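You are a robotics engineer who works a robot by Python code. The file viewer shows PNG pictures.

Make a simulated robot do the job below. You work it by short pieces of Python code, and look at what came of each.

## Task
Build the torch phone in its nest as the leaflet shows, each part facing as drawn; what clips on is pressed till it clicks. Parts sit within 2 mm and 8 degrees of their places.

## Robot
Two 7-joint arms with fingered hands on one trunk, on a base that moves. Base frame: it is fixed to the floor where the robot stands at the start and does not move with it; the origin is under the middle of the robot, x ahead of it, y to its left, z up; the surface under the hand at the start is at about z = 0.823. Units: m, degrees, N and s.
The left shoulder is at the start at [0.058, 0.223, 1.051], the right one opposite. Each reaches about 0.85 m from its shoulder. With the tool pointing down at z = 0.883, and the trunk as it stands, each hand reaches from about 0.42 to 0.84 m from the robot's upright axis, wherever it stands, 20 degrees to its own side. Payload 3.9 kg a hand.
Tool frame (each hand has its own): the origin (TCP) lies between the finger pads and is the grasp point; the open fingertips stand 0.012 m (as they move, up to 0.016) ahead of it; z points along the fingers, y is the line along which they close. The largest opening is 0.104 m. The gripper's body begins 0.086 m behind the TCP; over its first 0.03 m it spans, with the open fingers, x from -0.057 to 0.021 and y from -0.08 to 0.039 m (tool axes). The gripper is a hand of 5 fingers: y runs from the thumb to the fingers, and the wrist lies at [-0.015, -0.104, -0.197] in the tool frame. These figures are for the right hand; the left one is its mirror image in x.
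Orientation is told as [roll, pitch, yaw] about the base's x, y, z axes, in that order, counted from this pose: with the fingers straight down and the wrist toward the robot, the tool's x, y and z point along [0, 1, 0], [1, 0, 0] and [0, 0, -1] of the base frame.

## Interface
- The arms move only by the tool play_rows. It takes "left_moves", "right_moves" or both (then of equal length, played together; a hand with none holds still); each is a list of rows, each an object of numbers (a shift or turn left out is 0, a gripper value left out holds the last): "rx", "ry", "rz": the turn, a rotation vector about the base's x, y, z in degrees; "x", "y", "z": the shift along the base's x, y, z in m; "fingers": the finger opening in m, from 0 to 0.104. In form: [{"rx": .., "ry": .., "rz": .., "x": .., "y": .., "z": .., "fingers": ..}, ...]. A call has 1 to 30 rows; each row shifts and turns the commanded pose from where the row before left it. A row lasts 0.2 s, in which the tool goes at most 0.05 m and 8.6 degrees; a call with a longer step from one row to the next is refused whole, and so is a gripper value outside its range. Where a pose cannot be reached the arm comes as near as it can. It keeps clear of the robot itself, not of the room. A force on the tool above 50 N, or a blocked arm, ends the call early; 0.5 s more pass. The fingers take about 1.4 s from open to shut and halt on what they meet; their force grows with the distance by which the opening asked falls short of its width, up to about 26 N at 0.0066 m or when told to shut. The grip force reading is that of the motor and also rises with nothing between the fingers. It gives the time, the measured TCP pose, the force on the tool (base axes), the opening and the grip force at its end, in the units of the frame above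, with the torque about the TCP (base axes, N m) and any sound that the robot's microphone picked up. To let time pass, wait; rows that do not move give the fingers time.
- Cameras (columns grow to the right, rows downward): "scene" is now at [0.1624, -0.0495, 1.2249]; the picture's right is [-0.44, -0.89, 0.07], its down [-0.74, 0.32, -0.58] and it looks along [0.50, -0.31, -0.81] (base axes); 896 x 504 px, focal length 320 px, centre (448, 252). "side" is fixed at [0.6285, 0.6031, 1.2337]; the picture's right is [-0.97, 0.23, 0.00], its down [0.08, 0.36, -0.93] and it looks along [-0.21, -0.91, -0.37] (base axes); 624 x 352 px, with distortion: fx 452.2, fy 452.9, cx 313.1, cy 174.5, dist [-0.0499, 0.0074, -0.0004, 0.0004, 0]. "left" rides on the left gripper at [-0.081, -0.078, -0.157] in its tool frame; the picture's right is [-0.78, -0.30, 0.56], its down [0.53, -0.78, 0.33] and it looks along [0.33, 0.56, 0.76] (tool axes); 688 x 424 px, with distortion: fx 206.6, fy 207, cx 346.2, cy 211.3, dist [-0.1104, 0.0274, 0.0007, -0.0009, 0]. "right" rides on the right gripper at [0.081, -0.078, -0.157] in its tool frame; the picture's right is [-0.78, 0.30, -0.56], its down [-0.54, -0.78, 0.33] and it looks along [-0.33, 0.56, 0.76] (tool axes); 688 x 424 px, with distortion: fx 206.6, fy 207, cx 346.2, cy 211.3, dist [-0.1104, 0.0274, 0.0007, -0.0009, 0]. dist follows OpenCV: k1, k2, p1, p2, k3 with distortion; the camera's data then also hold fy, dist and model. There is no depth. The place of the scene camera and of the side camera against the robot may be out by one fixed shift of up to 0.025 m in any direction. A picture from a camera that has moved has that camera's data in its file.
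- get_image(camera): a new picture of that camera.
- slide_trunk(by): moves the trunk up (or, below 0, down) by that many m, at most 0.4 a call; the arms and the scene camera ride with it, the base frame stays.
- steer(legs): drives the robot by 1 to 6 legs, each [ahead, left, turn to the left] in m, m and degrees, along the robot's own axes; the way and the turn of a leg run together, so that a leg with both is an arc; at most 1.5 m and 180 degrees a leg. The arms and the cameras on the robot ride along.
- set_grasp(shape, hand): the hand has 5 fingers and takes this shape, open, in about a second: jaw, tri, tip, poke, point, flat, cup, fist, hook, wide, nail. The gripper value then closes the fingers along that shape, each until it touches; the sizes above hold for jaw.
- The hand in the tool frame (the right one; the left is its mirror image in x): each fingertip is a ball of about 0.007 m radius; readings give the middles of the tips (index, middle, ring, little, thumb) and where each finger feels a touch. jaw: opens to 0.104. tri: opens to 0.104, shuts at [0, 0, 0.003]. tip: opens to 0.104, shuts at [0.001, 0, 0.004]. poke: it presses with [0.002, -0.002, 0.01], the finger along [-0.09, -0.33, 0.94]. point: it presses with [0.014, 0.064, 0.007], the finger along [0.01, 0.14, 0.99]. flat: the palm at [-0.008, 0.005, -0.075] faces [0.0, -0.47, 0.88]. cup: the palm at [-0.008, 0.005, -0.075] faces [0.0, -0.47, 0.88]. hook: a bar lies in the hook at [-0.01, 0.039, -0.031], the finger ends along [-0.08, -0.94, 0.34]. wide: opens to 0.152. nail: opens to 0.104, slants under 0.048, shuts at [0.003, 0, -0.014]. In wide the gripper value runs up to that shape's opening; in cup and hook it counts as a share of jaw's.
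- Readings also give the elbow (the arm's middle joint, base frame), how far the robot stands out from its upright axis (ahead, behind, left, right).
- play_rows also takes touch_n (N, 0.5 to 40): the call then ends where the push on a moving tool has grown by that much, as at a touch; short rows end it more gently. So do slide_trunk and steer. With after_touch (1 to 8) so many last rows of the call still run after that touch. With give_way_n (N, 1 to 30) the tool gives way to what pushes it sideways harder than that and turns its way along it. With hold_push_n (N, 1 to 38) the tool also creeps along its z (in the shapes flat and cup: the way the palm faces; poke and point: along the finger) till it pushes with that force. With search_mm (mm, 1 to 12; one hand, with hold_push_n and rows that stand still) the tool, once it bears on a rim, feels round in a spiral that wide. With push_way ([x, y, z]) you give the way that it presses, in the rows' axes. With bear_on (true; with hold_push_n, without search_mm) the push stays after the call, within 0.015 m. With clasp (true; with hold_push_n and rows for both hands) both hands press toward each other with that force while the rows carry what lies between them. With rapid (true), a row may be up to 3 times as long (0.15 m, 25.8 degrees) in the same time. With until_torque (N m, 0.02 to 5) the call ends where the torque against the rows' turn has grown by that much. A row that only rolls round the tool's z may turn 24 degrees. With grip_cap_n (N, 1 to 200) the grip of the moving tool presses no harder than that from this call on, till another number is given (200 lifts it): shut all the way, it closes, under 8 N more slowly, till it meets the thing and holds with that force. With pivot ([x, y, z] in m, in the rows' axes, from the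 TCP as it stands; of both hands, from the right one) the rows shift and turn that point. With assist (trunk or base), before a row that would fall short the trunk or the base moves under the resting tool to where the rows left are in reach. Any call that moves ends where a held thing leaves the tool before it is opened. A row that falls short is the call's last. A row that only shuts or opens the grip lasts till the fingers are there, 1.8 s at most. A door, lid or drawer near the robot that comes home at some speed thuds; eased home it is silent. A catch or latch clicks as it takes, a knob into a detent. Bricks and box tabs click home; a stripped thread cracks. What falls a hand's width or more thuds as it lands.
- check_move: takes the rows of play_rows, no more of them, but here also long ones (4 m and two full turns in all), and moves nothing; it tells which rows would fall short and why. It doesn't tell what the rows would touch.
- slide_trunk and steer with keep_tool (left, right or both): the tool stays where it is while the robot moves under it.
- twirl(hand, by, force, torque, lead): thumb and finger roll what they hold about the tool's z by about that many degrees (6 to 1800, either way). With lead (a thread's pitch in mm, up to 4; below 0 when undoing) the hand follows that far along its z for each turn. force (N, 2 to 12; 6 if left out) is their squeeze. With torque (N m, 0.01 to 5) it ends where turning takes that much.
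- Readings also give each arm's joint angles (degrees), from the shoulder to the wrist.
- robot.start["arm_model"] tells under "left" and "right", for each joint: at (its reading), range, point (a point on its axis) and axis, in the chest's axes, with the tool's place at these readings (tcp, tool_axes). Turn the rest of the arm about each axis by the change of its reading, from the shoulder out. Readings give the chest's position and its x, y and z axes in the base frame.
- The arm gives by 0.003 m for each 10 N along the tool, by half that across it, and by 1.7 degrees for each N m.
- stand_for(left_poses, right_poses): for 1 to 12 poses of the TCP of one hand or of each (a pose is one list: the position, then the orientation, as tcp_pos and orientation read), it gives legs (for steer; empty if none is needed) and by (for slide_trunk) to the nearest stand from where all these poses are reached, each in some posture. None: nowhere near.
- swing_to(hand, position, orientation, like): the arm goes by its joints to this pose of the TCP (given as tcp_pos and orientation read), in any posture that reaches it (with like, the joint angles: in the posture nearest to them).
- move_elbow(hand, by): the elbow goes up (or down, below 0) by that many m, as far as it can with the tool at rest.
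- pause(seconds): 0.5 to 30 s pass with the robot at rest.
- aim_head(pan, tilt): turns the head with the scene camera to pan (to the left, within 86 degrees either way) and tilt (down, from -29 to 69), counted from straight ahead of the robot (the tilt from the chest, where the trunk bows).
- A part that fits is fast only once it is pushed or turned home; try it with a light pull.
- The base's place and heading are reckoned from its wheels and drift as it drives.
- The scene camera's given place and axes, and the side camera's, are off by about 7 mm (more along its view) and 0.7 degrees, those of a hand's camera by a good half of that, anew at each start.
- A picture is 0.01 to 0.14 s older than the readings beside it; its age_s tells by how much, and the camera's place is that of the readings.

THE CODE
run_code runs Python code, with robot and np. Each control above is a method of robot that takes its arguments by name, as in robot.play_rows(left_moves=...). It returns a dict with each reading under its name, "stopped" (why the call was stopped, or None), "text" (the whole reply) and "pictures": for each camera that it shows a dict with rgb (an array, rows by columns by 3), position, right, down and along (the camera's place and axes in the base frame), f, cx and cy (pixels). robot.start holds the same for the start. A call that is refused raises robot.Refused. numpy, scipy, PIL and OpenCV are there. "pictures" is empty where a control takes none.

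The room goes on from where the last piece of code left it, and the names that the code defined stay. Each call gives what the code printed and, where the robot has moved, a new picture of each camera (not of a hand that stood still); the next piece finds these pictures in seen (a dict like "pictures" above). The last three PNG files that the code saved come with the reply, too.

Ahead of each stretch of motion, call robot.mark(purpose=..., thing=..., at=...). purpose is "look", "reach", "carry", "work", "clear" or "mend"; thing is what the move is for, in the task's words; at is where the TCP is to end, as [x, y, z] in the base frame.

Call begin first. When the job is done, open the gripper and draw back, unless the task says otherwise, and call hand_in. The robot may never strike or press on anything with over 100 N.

Request:
begin()

```text
The code runs in /workdir/runs/start0.
time_s: 0.0
left_tcp_pos: [0.4961, -0.0948, 1.0788]
left_orientation: [0.1, 0.1, 0.0]
left_force: [0.4, -0.1, 0.2]
left_torque: [0.01, 0.01, 0.0]
left_finger_gap: 0.1036
left_gripper_force: 0.0
left_shape: jaw
left_fingertips: [[-0.0057, 0.0591, 0.0033], [0.0107, 0.0593, 0.004], [0.0278, 0.0597, 0.0004], [0.0436, 0.0565, -0.0194], [-0.0001, -0.0585, 0.0028]]
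left_joint angles: [109.7, -4.4, -58.8, 82.2, 55.5, -115.2, 71.0]
left_elbow: [0.3748, 0.1823, 1.1154]
right_tcp_pos: [0.3327, -0.3885, 1.0624]
right_orientation: [0.1, 0.0, 0.0]
right_force: [0.8, 0.4, 0.1]
right_torque: [-0.06, -0.01, 0.0]
right_finger_gap: 0.1035
right_gripper_force: 0.0
right_shape: jaw
right_fingertips: [[0.0063, 0.0577, 0.0028], [-0.0108, 0.0594, 0.0041], [-0.0279, 0.0593, -0.0002], [-0.0427, 0.0573, -0.0189], [-0.0001, -0.0592, 0.0018]]
right_joint angles: [52.0, 125.9, -14.9, 125.7, 116.7, -64.2, 22.9]
right_elbow: [-0.0571, -0.4923, 1.2008]
trunk travel left (down, up): [-0.175, 0.216]
robot x, y, heading: [0.0017, 0.0022, -0.0]
stands out: [0.571, 0.424, 0.281, 0.572]
chest position: [0.0192, -0.0022, 1.0574]
chest axes: [[0.9859, 0.0004, -0.1673], [0.0, 1.0, 0.0022], [0.1673, -0.0022, 0.9859]]
head pan, tilt: [-26.7, 45.4]
at 0 s; pictures: scene, right, left, side
```

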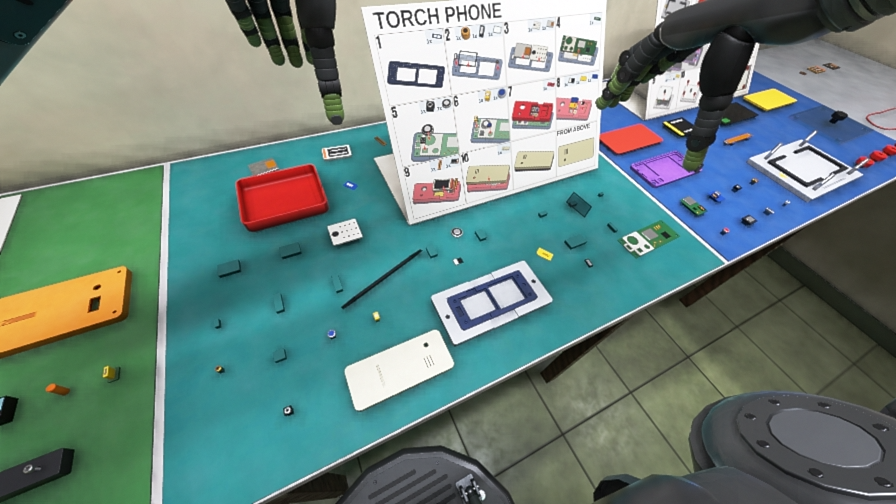

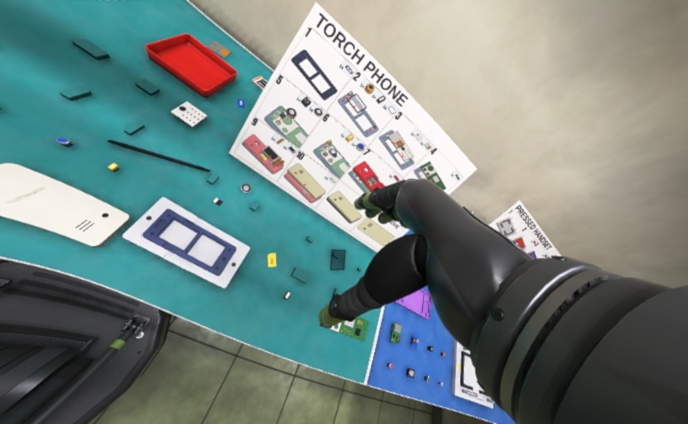

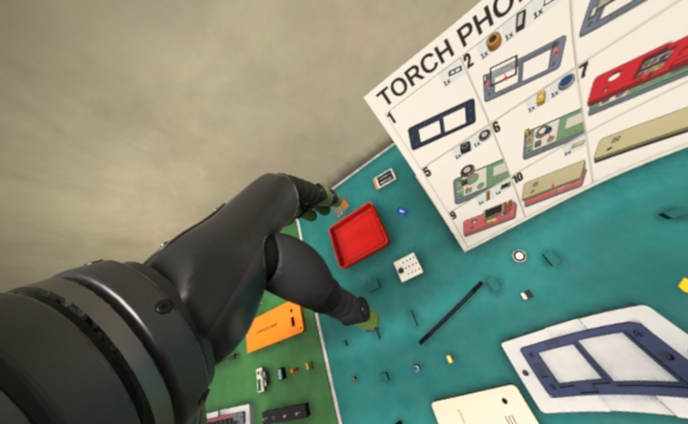

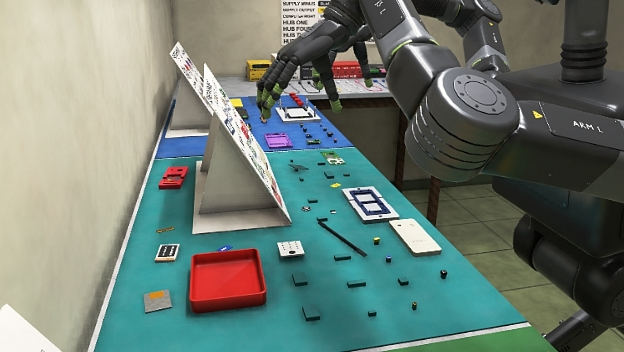

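```python
import numpy as np, cv2, os
from PIL import Image
print(os.getcwd())
S=robot.start
print(S.keys())
for k,v in S['pictures'].items():
    print(k,{a:(b if a!='rgb' else b.shape) for a,b in v.items()})
print(S['arm_model'])
def crop(p,box,s,name):
    im=p['rgb'] if isinstance(p,dict) else p
    x0,y0,x1,y1=box
    c=im[y0:y1,x0:x1]
    c=cv2.resize(c,None,fx=s,fy=s,interpolation=cv2.INTER_CUBIC)
    Image.fromarray(c).save(name)
crop(S['pictures']['scene'],(350,0,620,230),5,'a.png')
crop(S['pictures']['left'],(350,0,688,260),4,'b.png')
```

```text
/workdir/runs/start0
dict_keys(['stopped', 'text', 'time_s', 'left_tcp_pos', 'left_orientation', 'left_force', 'left_torque', 'left_finger_gap', 'left_gripper_force', 'left_shape', 'left_fingertips', 'left_joint angles', 'left_elbow', 'right_tcp_pos', 'right_orientation', 'right_force', 'right_torque', 'right_finger_gap', 'right_gripper_force', 'right_shape', 'right_fingertips', 'right_joint angles', 'right_elbow', 'trunk travel left (down, up)', 'robot x, y, heading', 'stands out', 'chest position', 'chest axes', 'head pan, tilt', 'pictures', 'arm_model'])
scene {'position': array([ 0.1624, -0.0495,  1.2249]), 'right': array([-0.4427, -0.8937,  0.0731]), 'down': array([-0.7449,  0.3212, -0.5848]), 'along': array([ 0.4992, -0.3134, -0.8078]), 'f': 319.6, 'cx': 448.0, 'cy': 252.0, 'age_s': 0.096, 'rgb': (504, 896, 3)}
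right {'position': array([ 0.2555, -0.3057,  1.2198]), 'right': array([ 0.2973, -0.7754,  0.5571]), 'down': array([-0.7771, -0.5356, -0.3307]), 'along': array([ 0.5547, -0.3346, -0.7617]), 'f': 206.6, 'cx': 346.2, 'cy': 211.3, 'fy': 207.0, 'dist': array([-0.1104,  0.0274,  0.0007, -0.0009,  0.    ]), 'model': 'radial', 'age_s': 0.091, 'rgb': (424, 688, 3)}
left {'position': array([ 0.4156, -0.1777,  1.2376]), 'right': array([-0.2956, -0.7761, -0.5572]), 'down': array([-0.7776,  0.5342, -0.3315]), 'along': array([ 0.5548,  0.3353, -0.7614]), 'f': 206.6, 'cx': 346.2, 'cy': 211.3, 'fy': 207.0, 'dist': array([-0.1104,  0.0274,  0.0007, -0.0009,  0.    ]), 'model': 'radial', 'age_s': 0.092, 'rgb': (424, 688, 3)}
side {'position': array([0.6285, 0.6031, 1.2337]), 'right': array([-0.9737,  0.2278,  0.    ]), 'down': array([ 0.0834,  0.3567, -0.9305]), 'along': array([-0.2119, -0.906 , -0.3663]), 'f': 452.2, 'cx': 313.1, 'cy': 174.5, 'fy': 452.9, 'dist': array([-0.0499,  0.0074, -0.0004,  0.0004,  0.    ]), 'model': 'radial', 'age_s': 0.102, 'rgb': (352, 624, 3)}
{'left': {'at': [109.72, -4.37, -58.76, 82.22, 55.46, -115.21, 71.02], 'range': [[-66.0, 170.0], [-23.0, 147.0], [-147.0, 147.0], [2.0, 144.0], [-164.0, 164.0], [-115.0, 115.0], [-172.0, 172.0]], 'point': [[0.0392, 0.1559, 0.0002], [0.0392, 0.2254, 0.0], [0.1314, 0.218, 0.0332], [0.3419, 0.1836, 0.1199], [0.3507, 0.1018, 0.1746], [0.3286, -0.0738, 0.2793], [0.3686, -0.0739, 0.2415]], 'axis': [[-0.0004, -1.0, 0.0022], [-0.3381, 0.0022, 0.9411], [-0.9384, 0.0757, -0.3372], [0.2517, -0.5191, -0.8168], [0.1076, 0.8538, -0.5094], [-0.6496, -0.3274, -0.6861], [-0.7268, 0.0025, 0.6869]], 'slides': [False, False, False, False, False, False, False], 'tcp': [0.4645, -0.0894, 0.1023], 'tool_axes': [[0.0002, 1.0, -0.0035], [0.9859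, 0.0004, 0.1671], [0.1671, -0.0035, -0.9859]]}, 'right': {'at': [51.96, 125.86, -14.92, 125.73, 116.68, -64.16, 22.92], 'range': [[-66.0, 170.0], [-23.0, 147.0], [-147.0, 147.0], [2.0, 144.0], [-164.0, 164.0], [-115.0, 115.0], [-172.0, 172.0]], 'point': [[0.0391, -0.1512, 0.0009], [0.0391, -0.2207, 0.001], [-0.0063, -0.3002, 0.0366], [-0.0971, -0.4889, 0.1324], [-0.01, -0.4698, 0.175], [0.1722, -0.3976, 0.2372], [0.2122, -0.3977, 0.1994]], 'axis': [[-0.0004, -1.0, 0.0022], [-0.6157, -0.0015, -0.788], [-0.462, -0.8094, 0.3625], [-0.4584, 0.5678, 0.6838], [0.8861, 0.3512, 0.3024], [0.2669, -0.9202, 0.2864], [0.7272, -0.0026, -0.6864]], 'slides': [False, False, False, False, False, False, False], 'tcp': [0.3083, -0.3832, 0.0602], 'tool_axes': [[0.0004, 1.0, -0.0034], [0.9858, 0.0001, 0.1677], [0.1677, -0.0034, -0.9858]]}}
at 0 s; pictures: a.png, b.png
```

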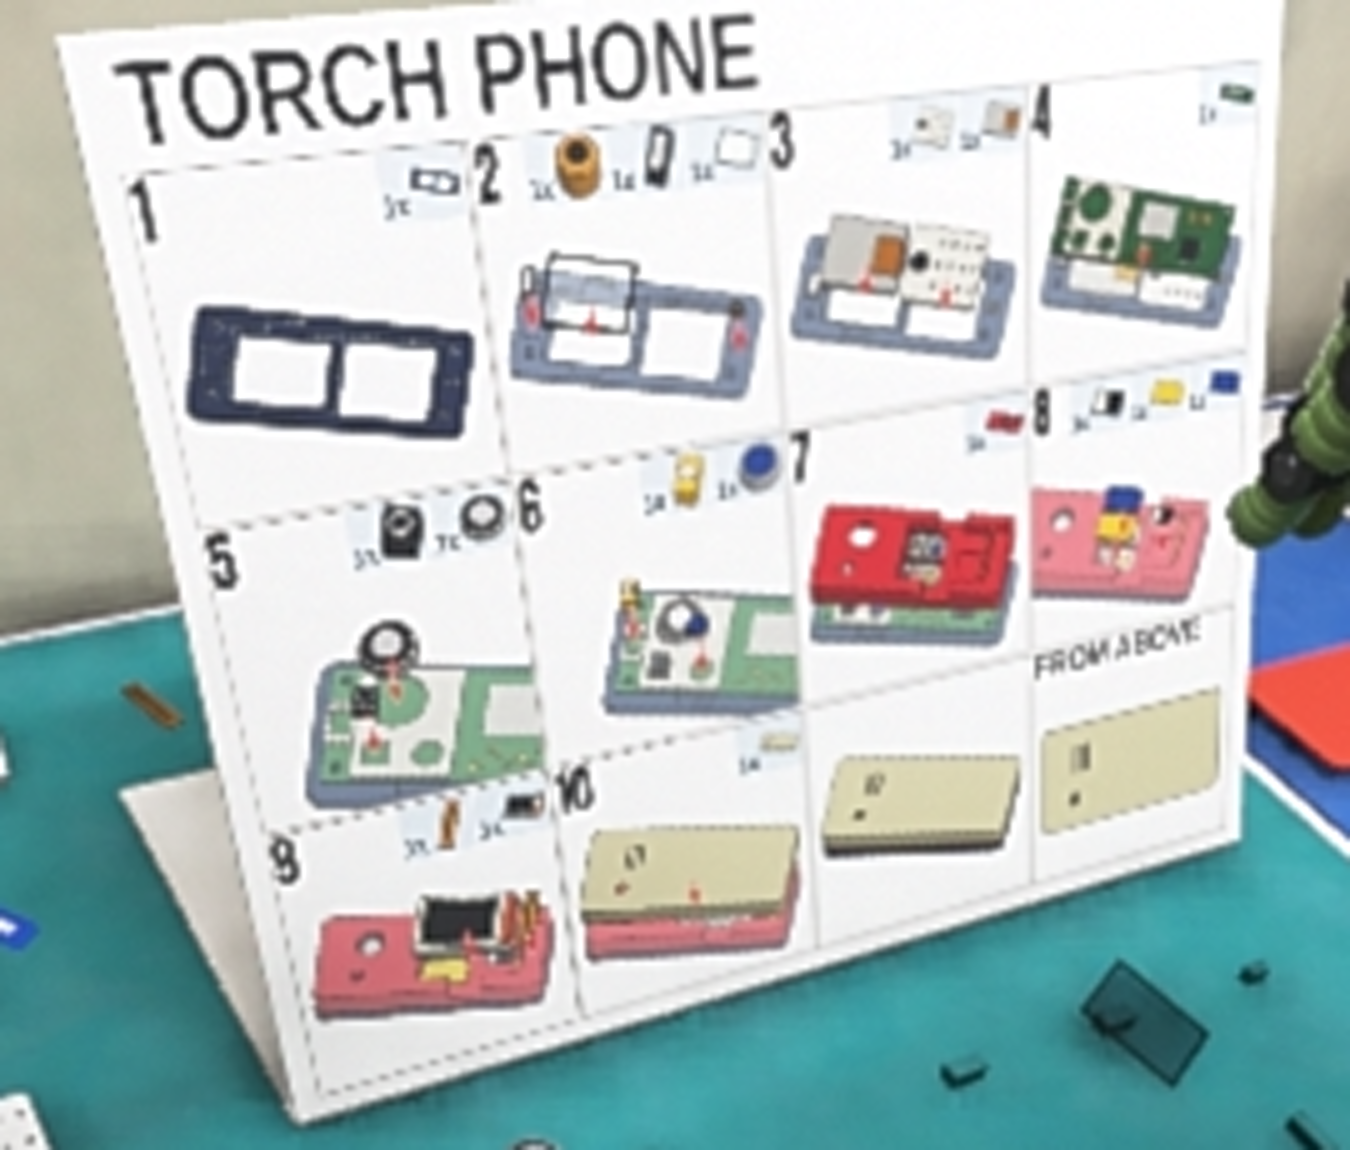

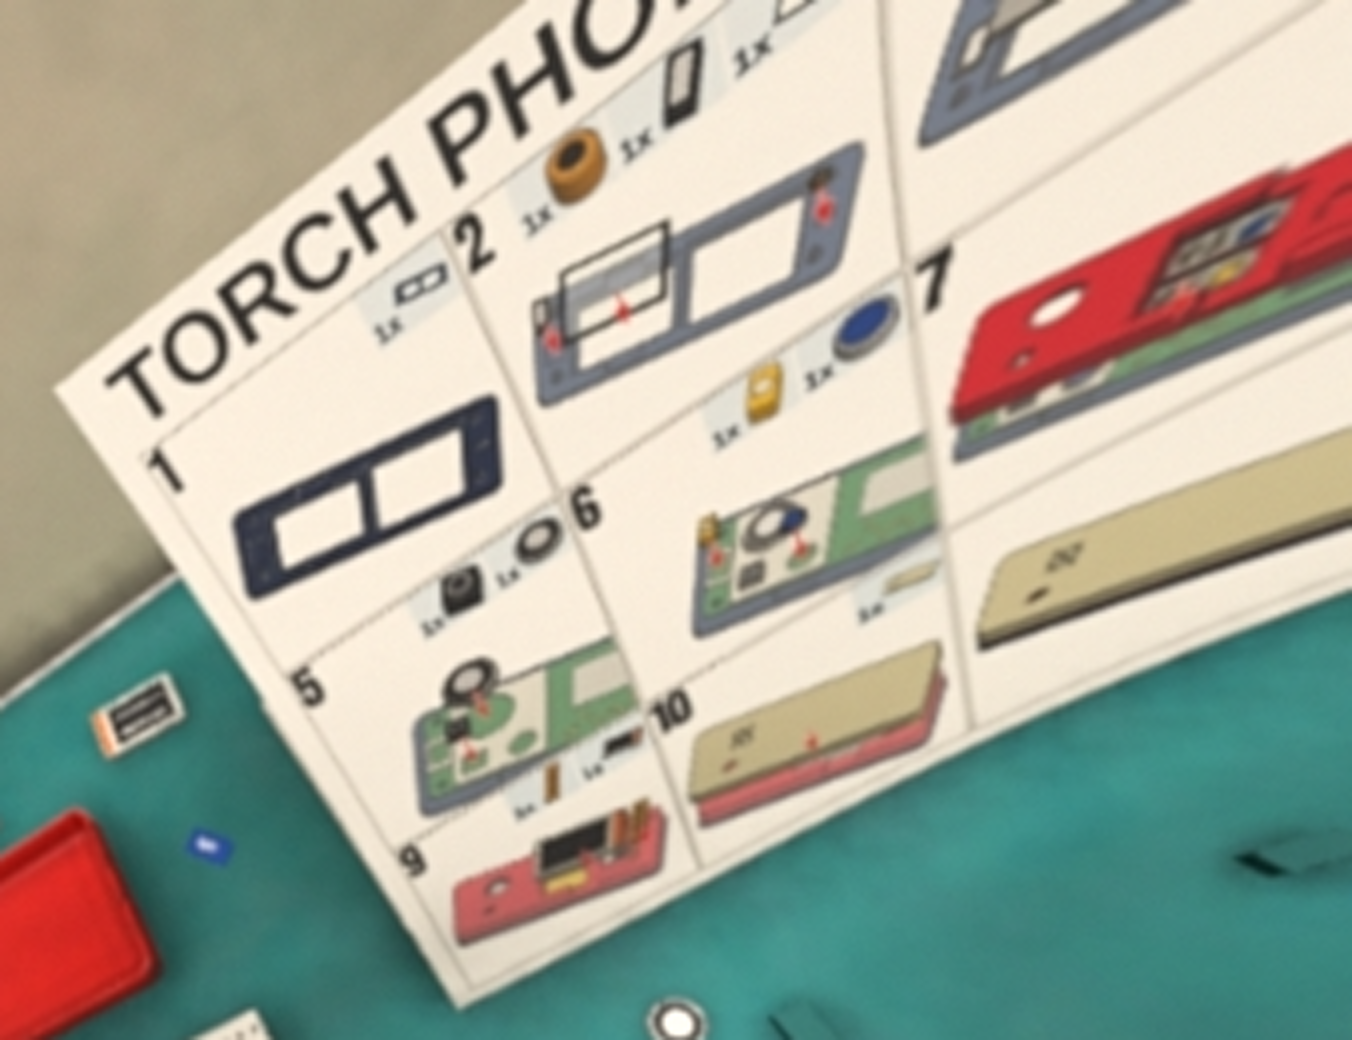

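```python
crop(S['pictures']['scene'],(400,170,700,370),5,'a.png')
crop(S['pictures']['scene'],(190,120,480,430),4,'b.png')
crop(S['pictures']['side'],(130,130,470,340),4,'c.png')
```

```text
at 0 s; pictures: a.png, b.png, c.png
```

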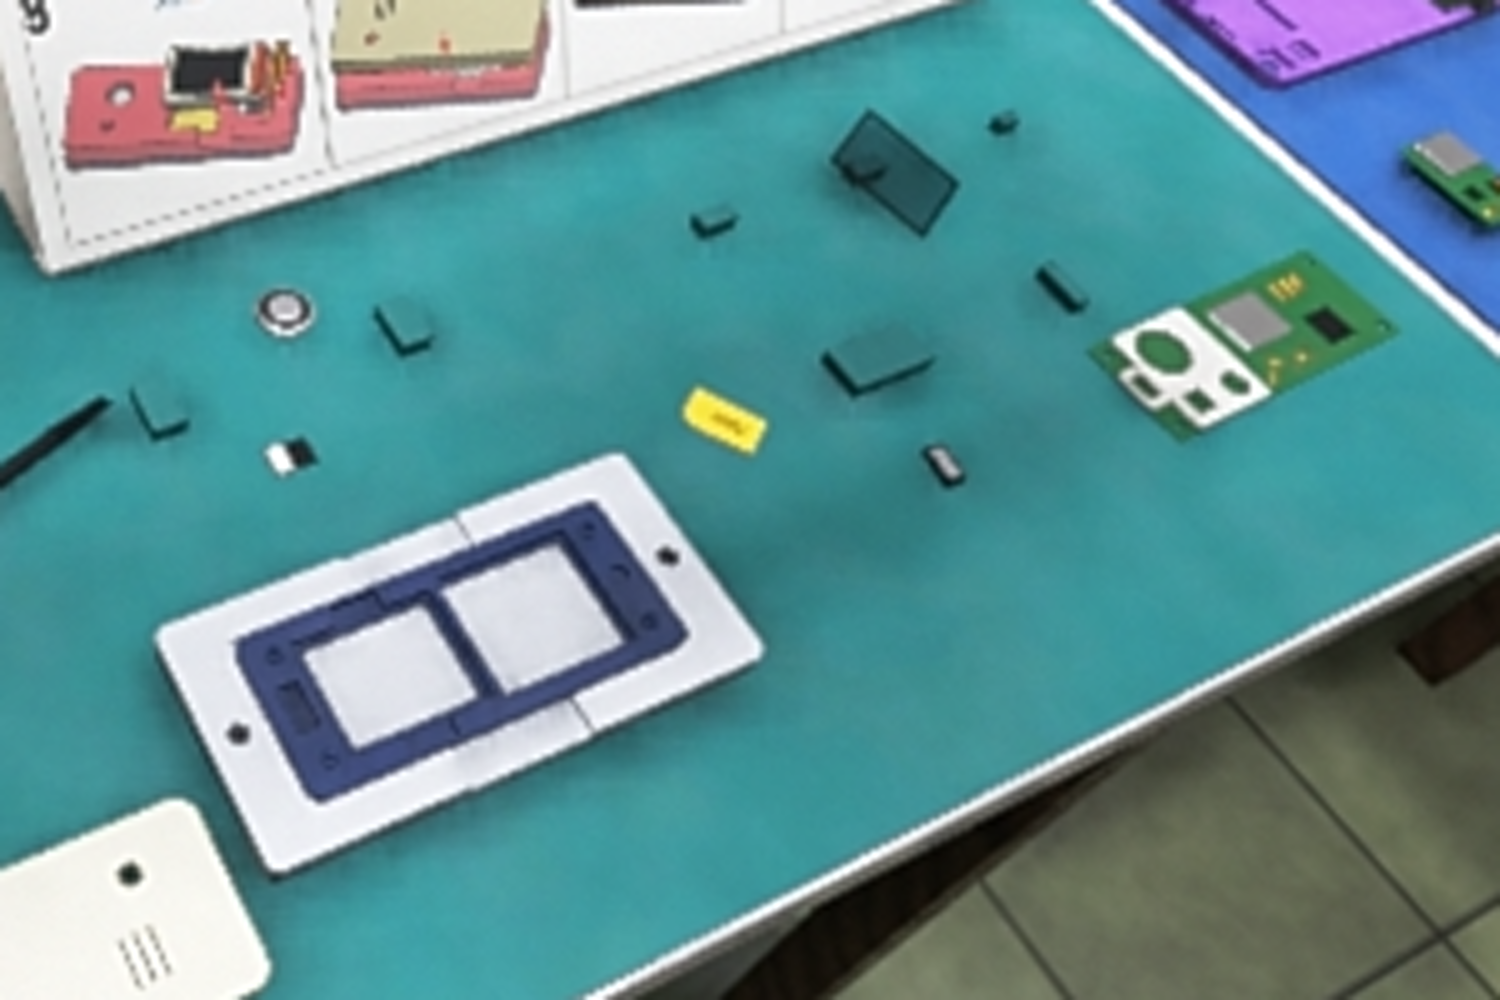

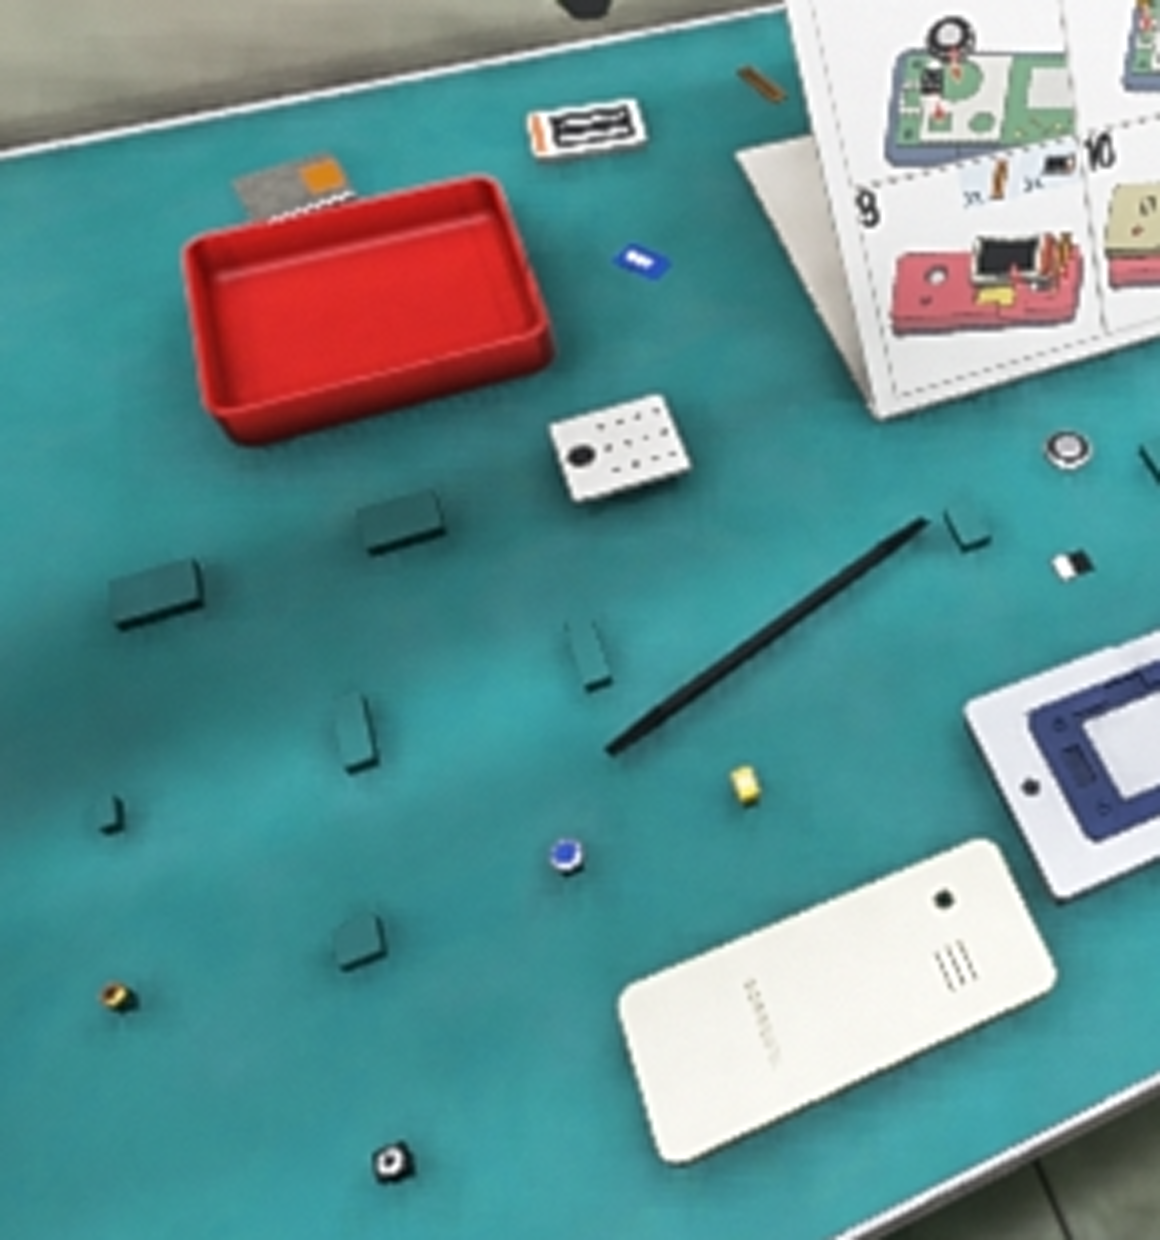

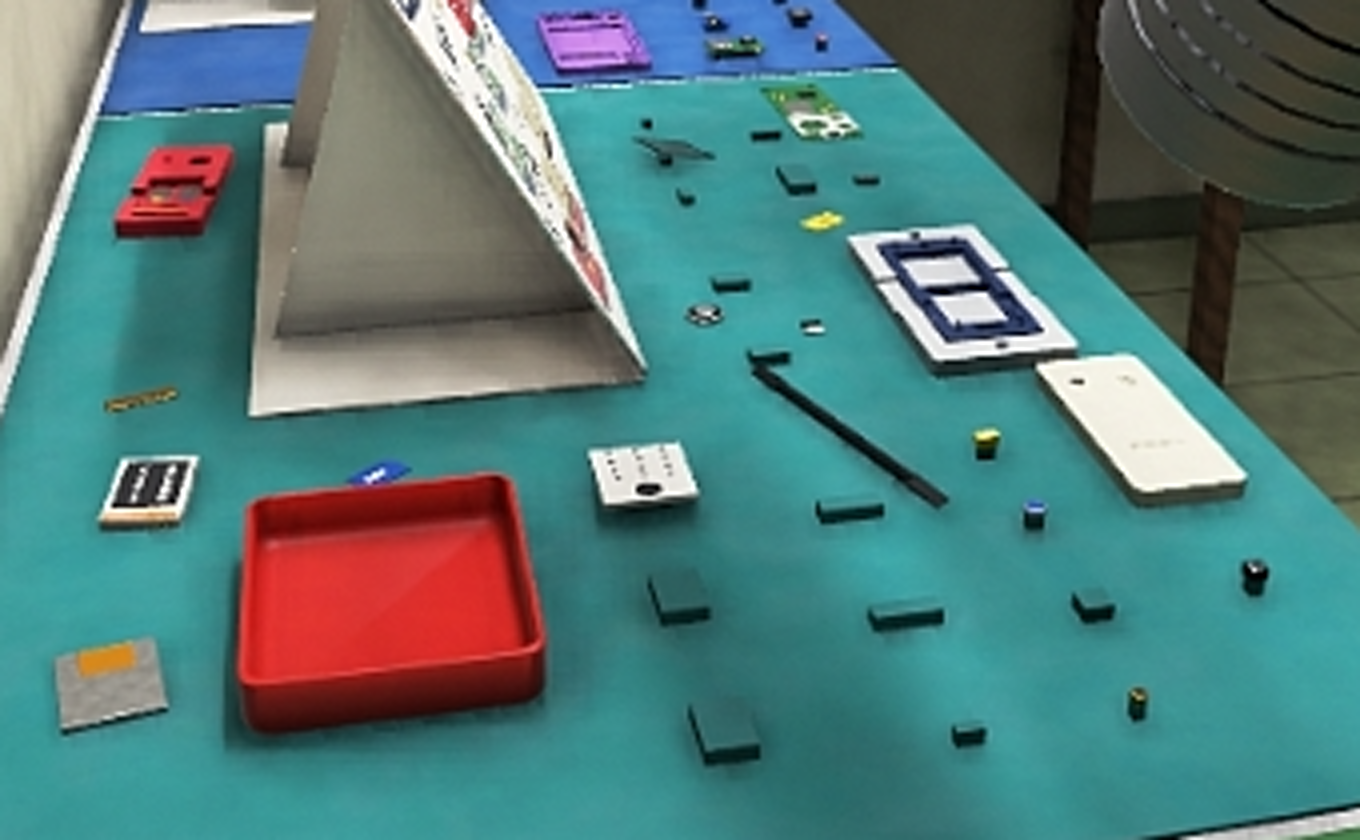

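```python
from scipy.spatial.transform import Rotation as Rot
from scipy.optimize import least_squares
def KD(p):
    K=np.array([[p['f'],0,p['cx']],[0,p.get('fy',p['f']),p['cy']],[0,0,1.]])
    return K,np.array(p.get('dist',np.zeros(5)),float)
def Rc(p):
    M=np.array([p['right'],p['down'],p['along']],float)
    U,_,V=np.linalg.svd(M); return U@V
def proj(p,P):
    P=np.asarray(P,float); sh=P.shape[:-1]
    X=(P.reshape(-1,3)-p['position'])@Rc(p).T
    K,d=KD(p)
    z=np.where(X[:,2]>1e-4,X[:,2],np.nan)
    x=X[:,0]/z;y=X[:,1]/z;r2=x*x+y*y
    k=1+d[0]*r2+d[1]*r2*r2+d[4]*r2**3
    xd=x*k+2*d[2]*x*y+d[3]*(r2+2*x*x); yd=y*k+d[2]*(r2+2*y*y)+2*d[3]*x*y
    return np.stack([K[0,0]*xd+K[0,2],K[1,1]*yd+K[1,2]],-1).reshape(sh+(2,))
def ray(p,uv):
    K,d=KD(p); uv=np.asarray(uv,float)
    n=cv2.undistortPointsIter(uv.reshape(-1,1,2),K,d,None,None,(3,200,1e-10)).reshape(-1,2)
    v=np.c_[n,np.ones(len(n))]@Rc(p)
    v/=np.linalg.norm(v,axis=1)[:,None]
    return v.reshape(uv.shape[:-1]+(3,))
def onz(p,uv,z):
    v=ray(p,uv); t=(z-p['position'][2])/v[...,2]
    return p['position']+v*t[...,None]
def tri(obs):
    A=np.zeros((3,3));b=np.zeros(3)
    for p,uv in obs:
        v=ray(p,uv);M=np.eye(3)-np.outer(v,v);A+=M;b+=M@p['position']
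    X=np.linalg.solve(A,b)
    return X,[np.round(proj(p,X)-uv,2) for p,uv in obs]
def ortho(p,xr,yr,z,res=0.0005,grid=None,name=None):
    # image up = +x, image left = +y
    xs=np.arange(xr[1],xr[0],-res); ys=np.arange(yr[1],yr[0],-res)
    X,Y=np.meshgrid(xs,ys,indexing='ij')
    uv=proj(p,np.stack([X,Y,np.full_like(X,z)],-1)).astype(np.float32)
    uv=np.nan_to_num(uv,nan=-10)
    im=cv2.remap(p['rgb'],uv[...,0],uv[...,1],cv2.INTER_CUBIC)
    if grid:
        im=im.copy()
        for x in np.arange(np.ceil(xr[0]/grid)*grid,xr[1],grid):
            r=int(round((xr[1]-x)/res)); 
            if 0<=r<im.shape[0]:
                im[r,::4]=(255,255,0); cv2.putText(im,'%.3f'%x,(2,r-2),0,0.4,(255,255,0),1)
        for y in np.arange(np.ceil(yr[0]/grid)*grid,yr[1],grid):
            c=int(round((yr[1]-y)/res))
            if 0<=c<im.shape[1]:
                im[::4,c]=(255,255,0); cv2.putText(im,'%.3f'%y,(c+2,12),0,0.4,(255,255,0),1)
    if name: Image.fromarray(im).save(name)
    return im
P0=S['pictures']
ortho(P0['scene'],(0.2,0.9),(-0.6,0.25),0.823,0.0006,0.05,'a.png')
ortho(P0['side'],(0.2,0.9),(-0.6,0.25),0.823,0.0006,0.05,'b.png')
ortho(P0['right'],(0.2,0.9),(-0.6,0.25),0.823,0.0006,0.05,'c.png')
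a=robot.get_image(camera='scene'); b=robot.get_image(camera='scene')
print(a.keys()); 
A=a['pictures']['scene']['rgb'].astype(float);B=b['pictures']['scene']['rgb'].astype(float)
print(np.std(A-B), a['time_s'],b['time_s'])
```

```text
dict_keys(['stopped', 'text', 'taken', 'pictures'])
Traceback (most recent call last):
  File "code3", line 60, in <module>
    print(np.std(A-B), a['time_s'],b['time_s'])
                       ~^^^^^^^^^^
KeyError: 'time_s'
at 0 s; pictures: a.png, b.png, c.png
```

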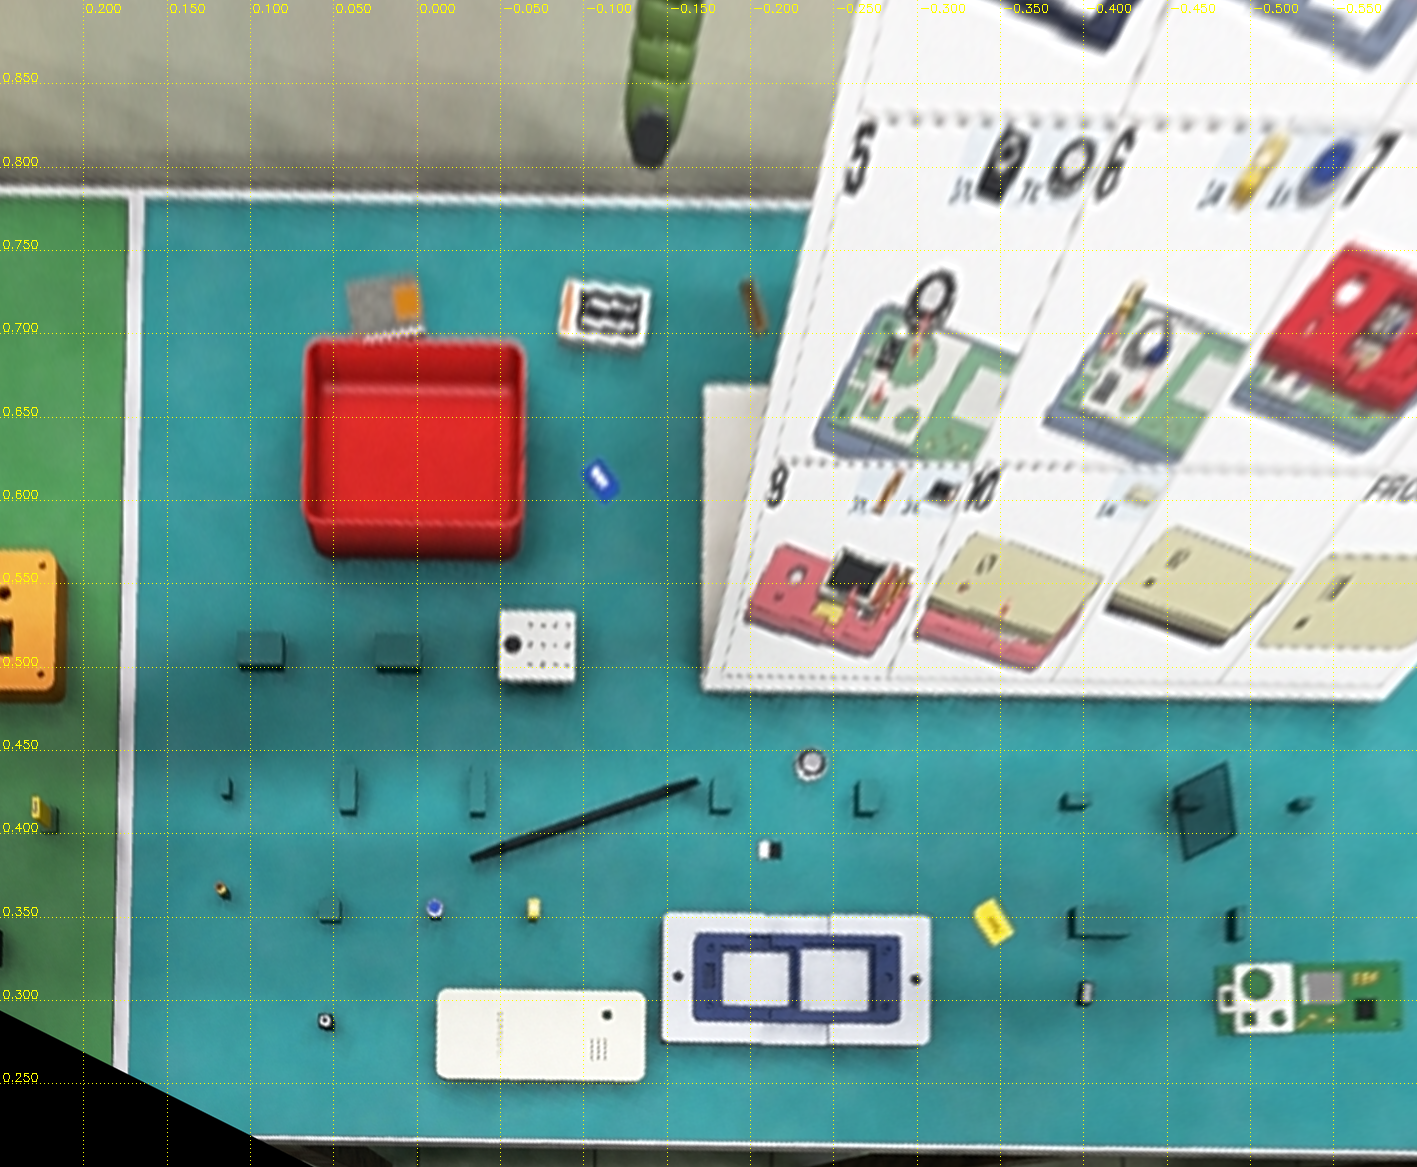

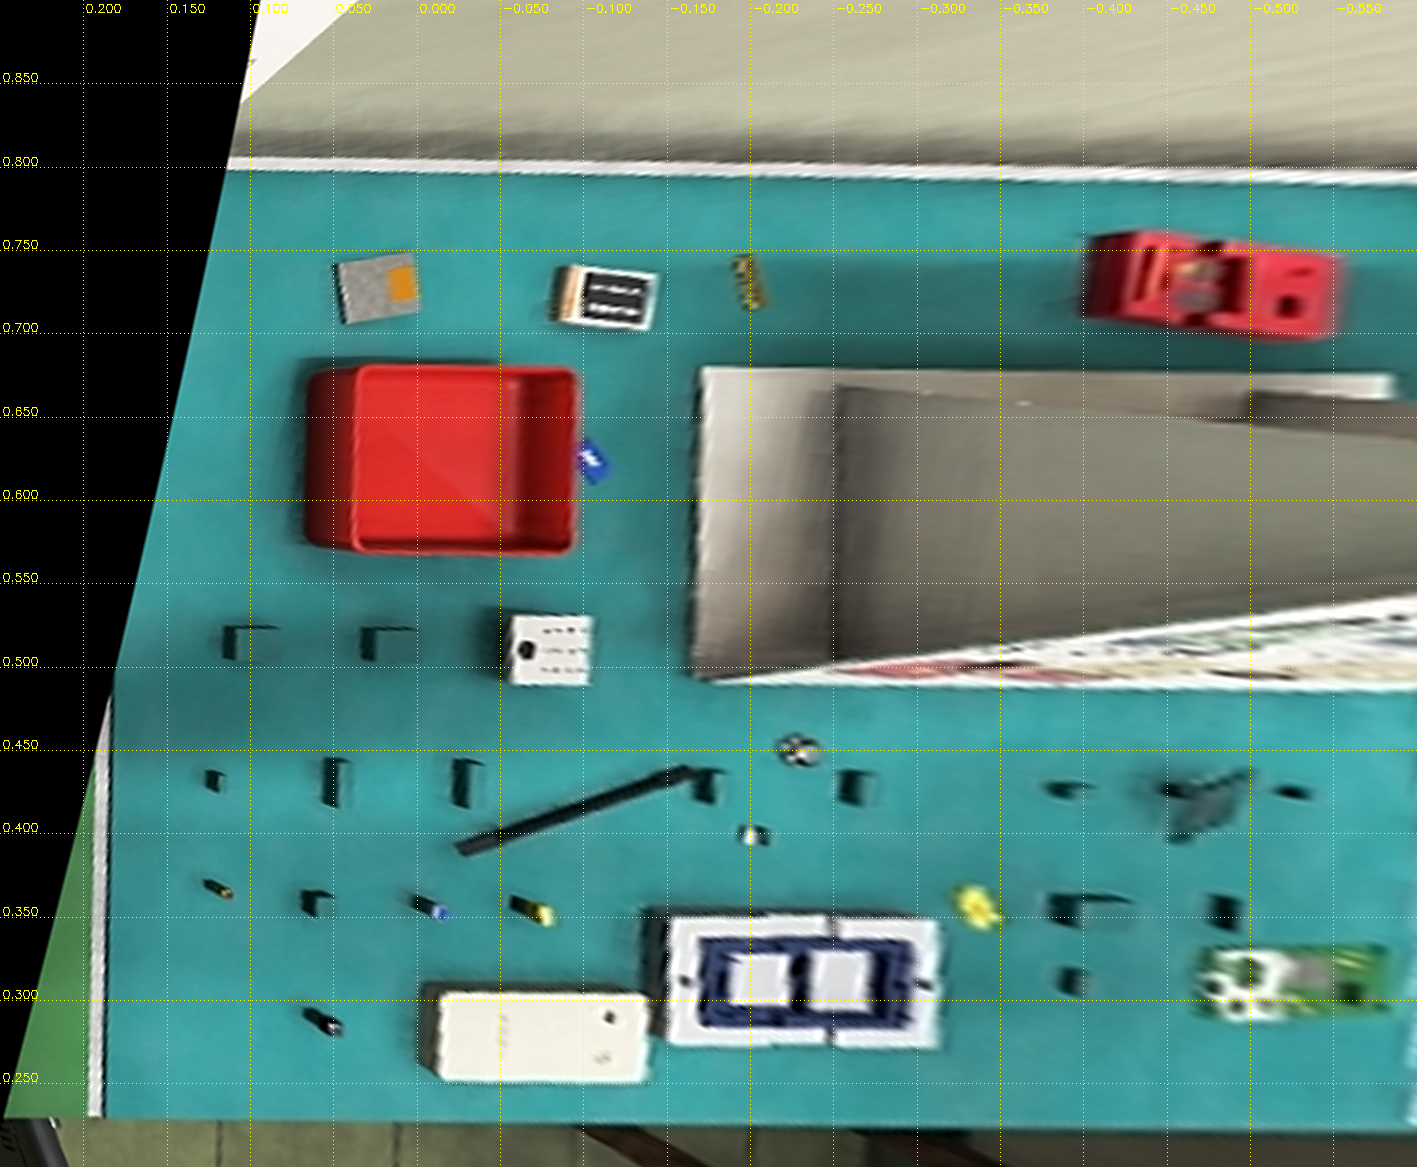

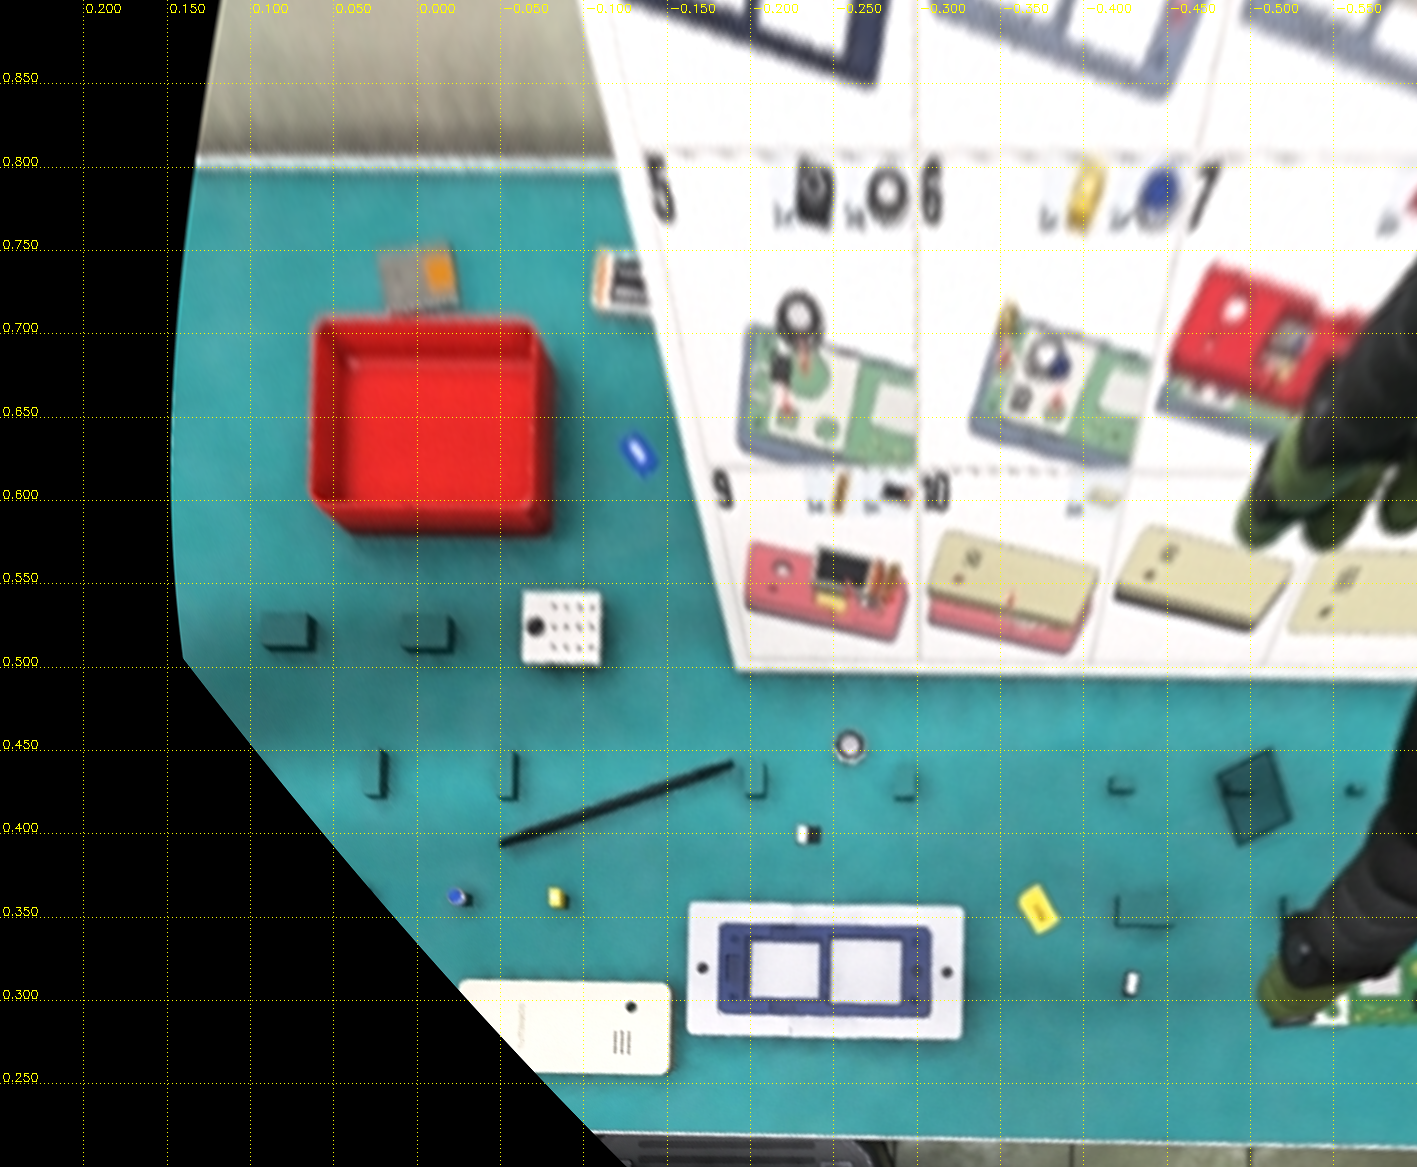

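```python
print(np.std(A-B), a['text'], a['taken'])
def snap(cam,n=1):
    ps=[robot.get_image(camera=cam)['pictures'][cam] for i in range(n)]
    p=dict(ps[0]); p['rgbf']=np.mean([q['rgb'].astype(np.float32) for q in ps],0); p['rgb']=np.clip(p['rgbf']+.5,0,255).astype(np.uint8)
    return p
import time
t=time.time()
P1={c:snap(c,8) for c in ['scene','left','right','side']}
print(time.time()-t)
# leaflet corners
crop(P1['scene'],(350,0,620,230),5,'a.png')
crop(P1['right'],(220,0,490,260),5,'b.png')
crop(P1['left'],(440,0,688,200),6,'c.png')
```

```text
1.0947811513119798 taken 
21.365479230880737
at 0 s; pictures: a.png, b.png, c.png
```

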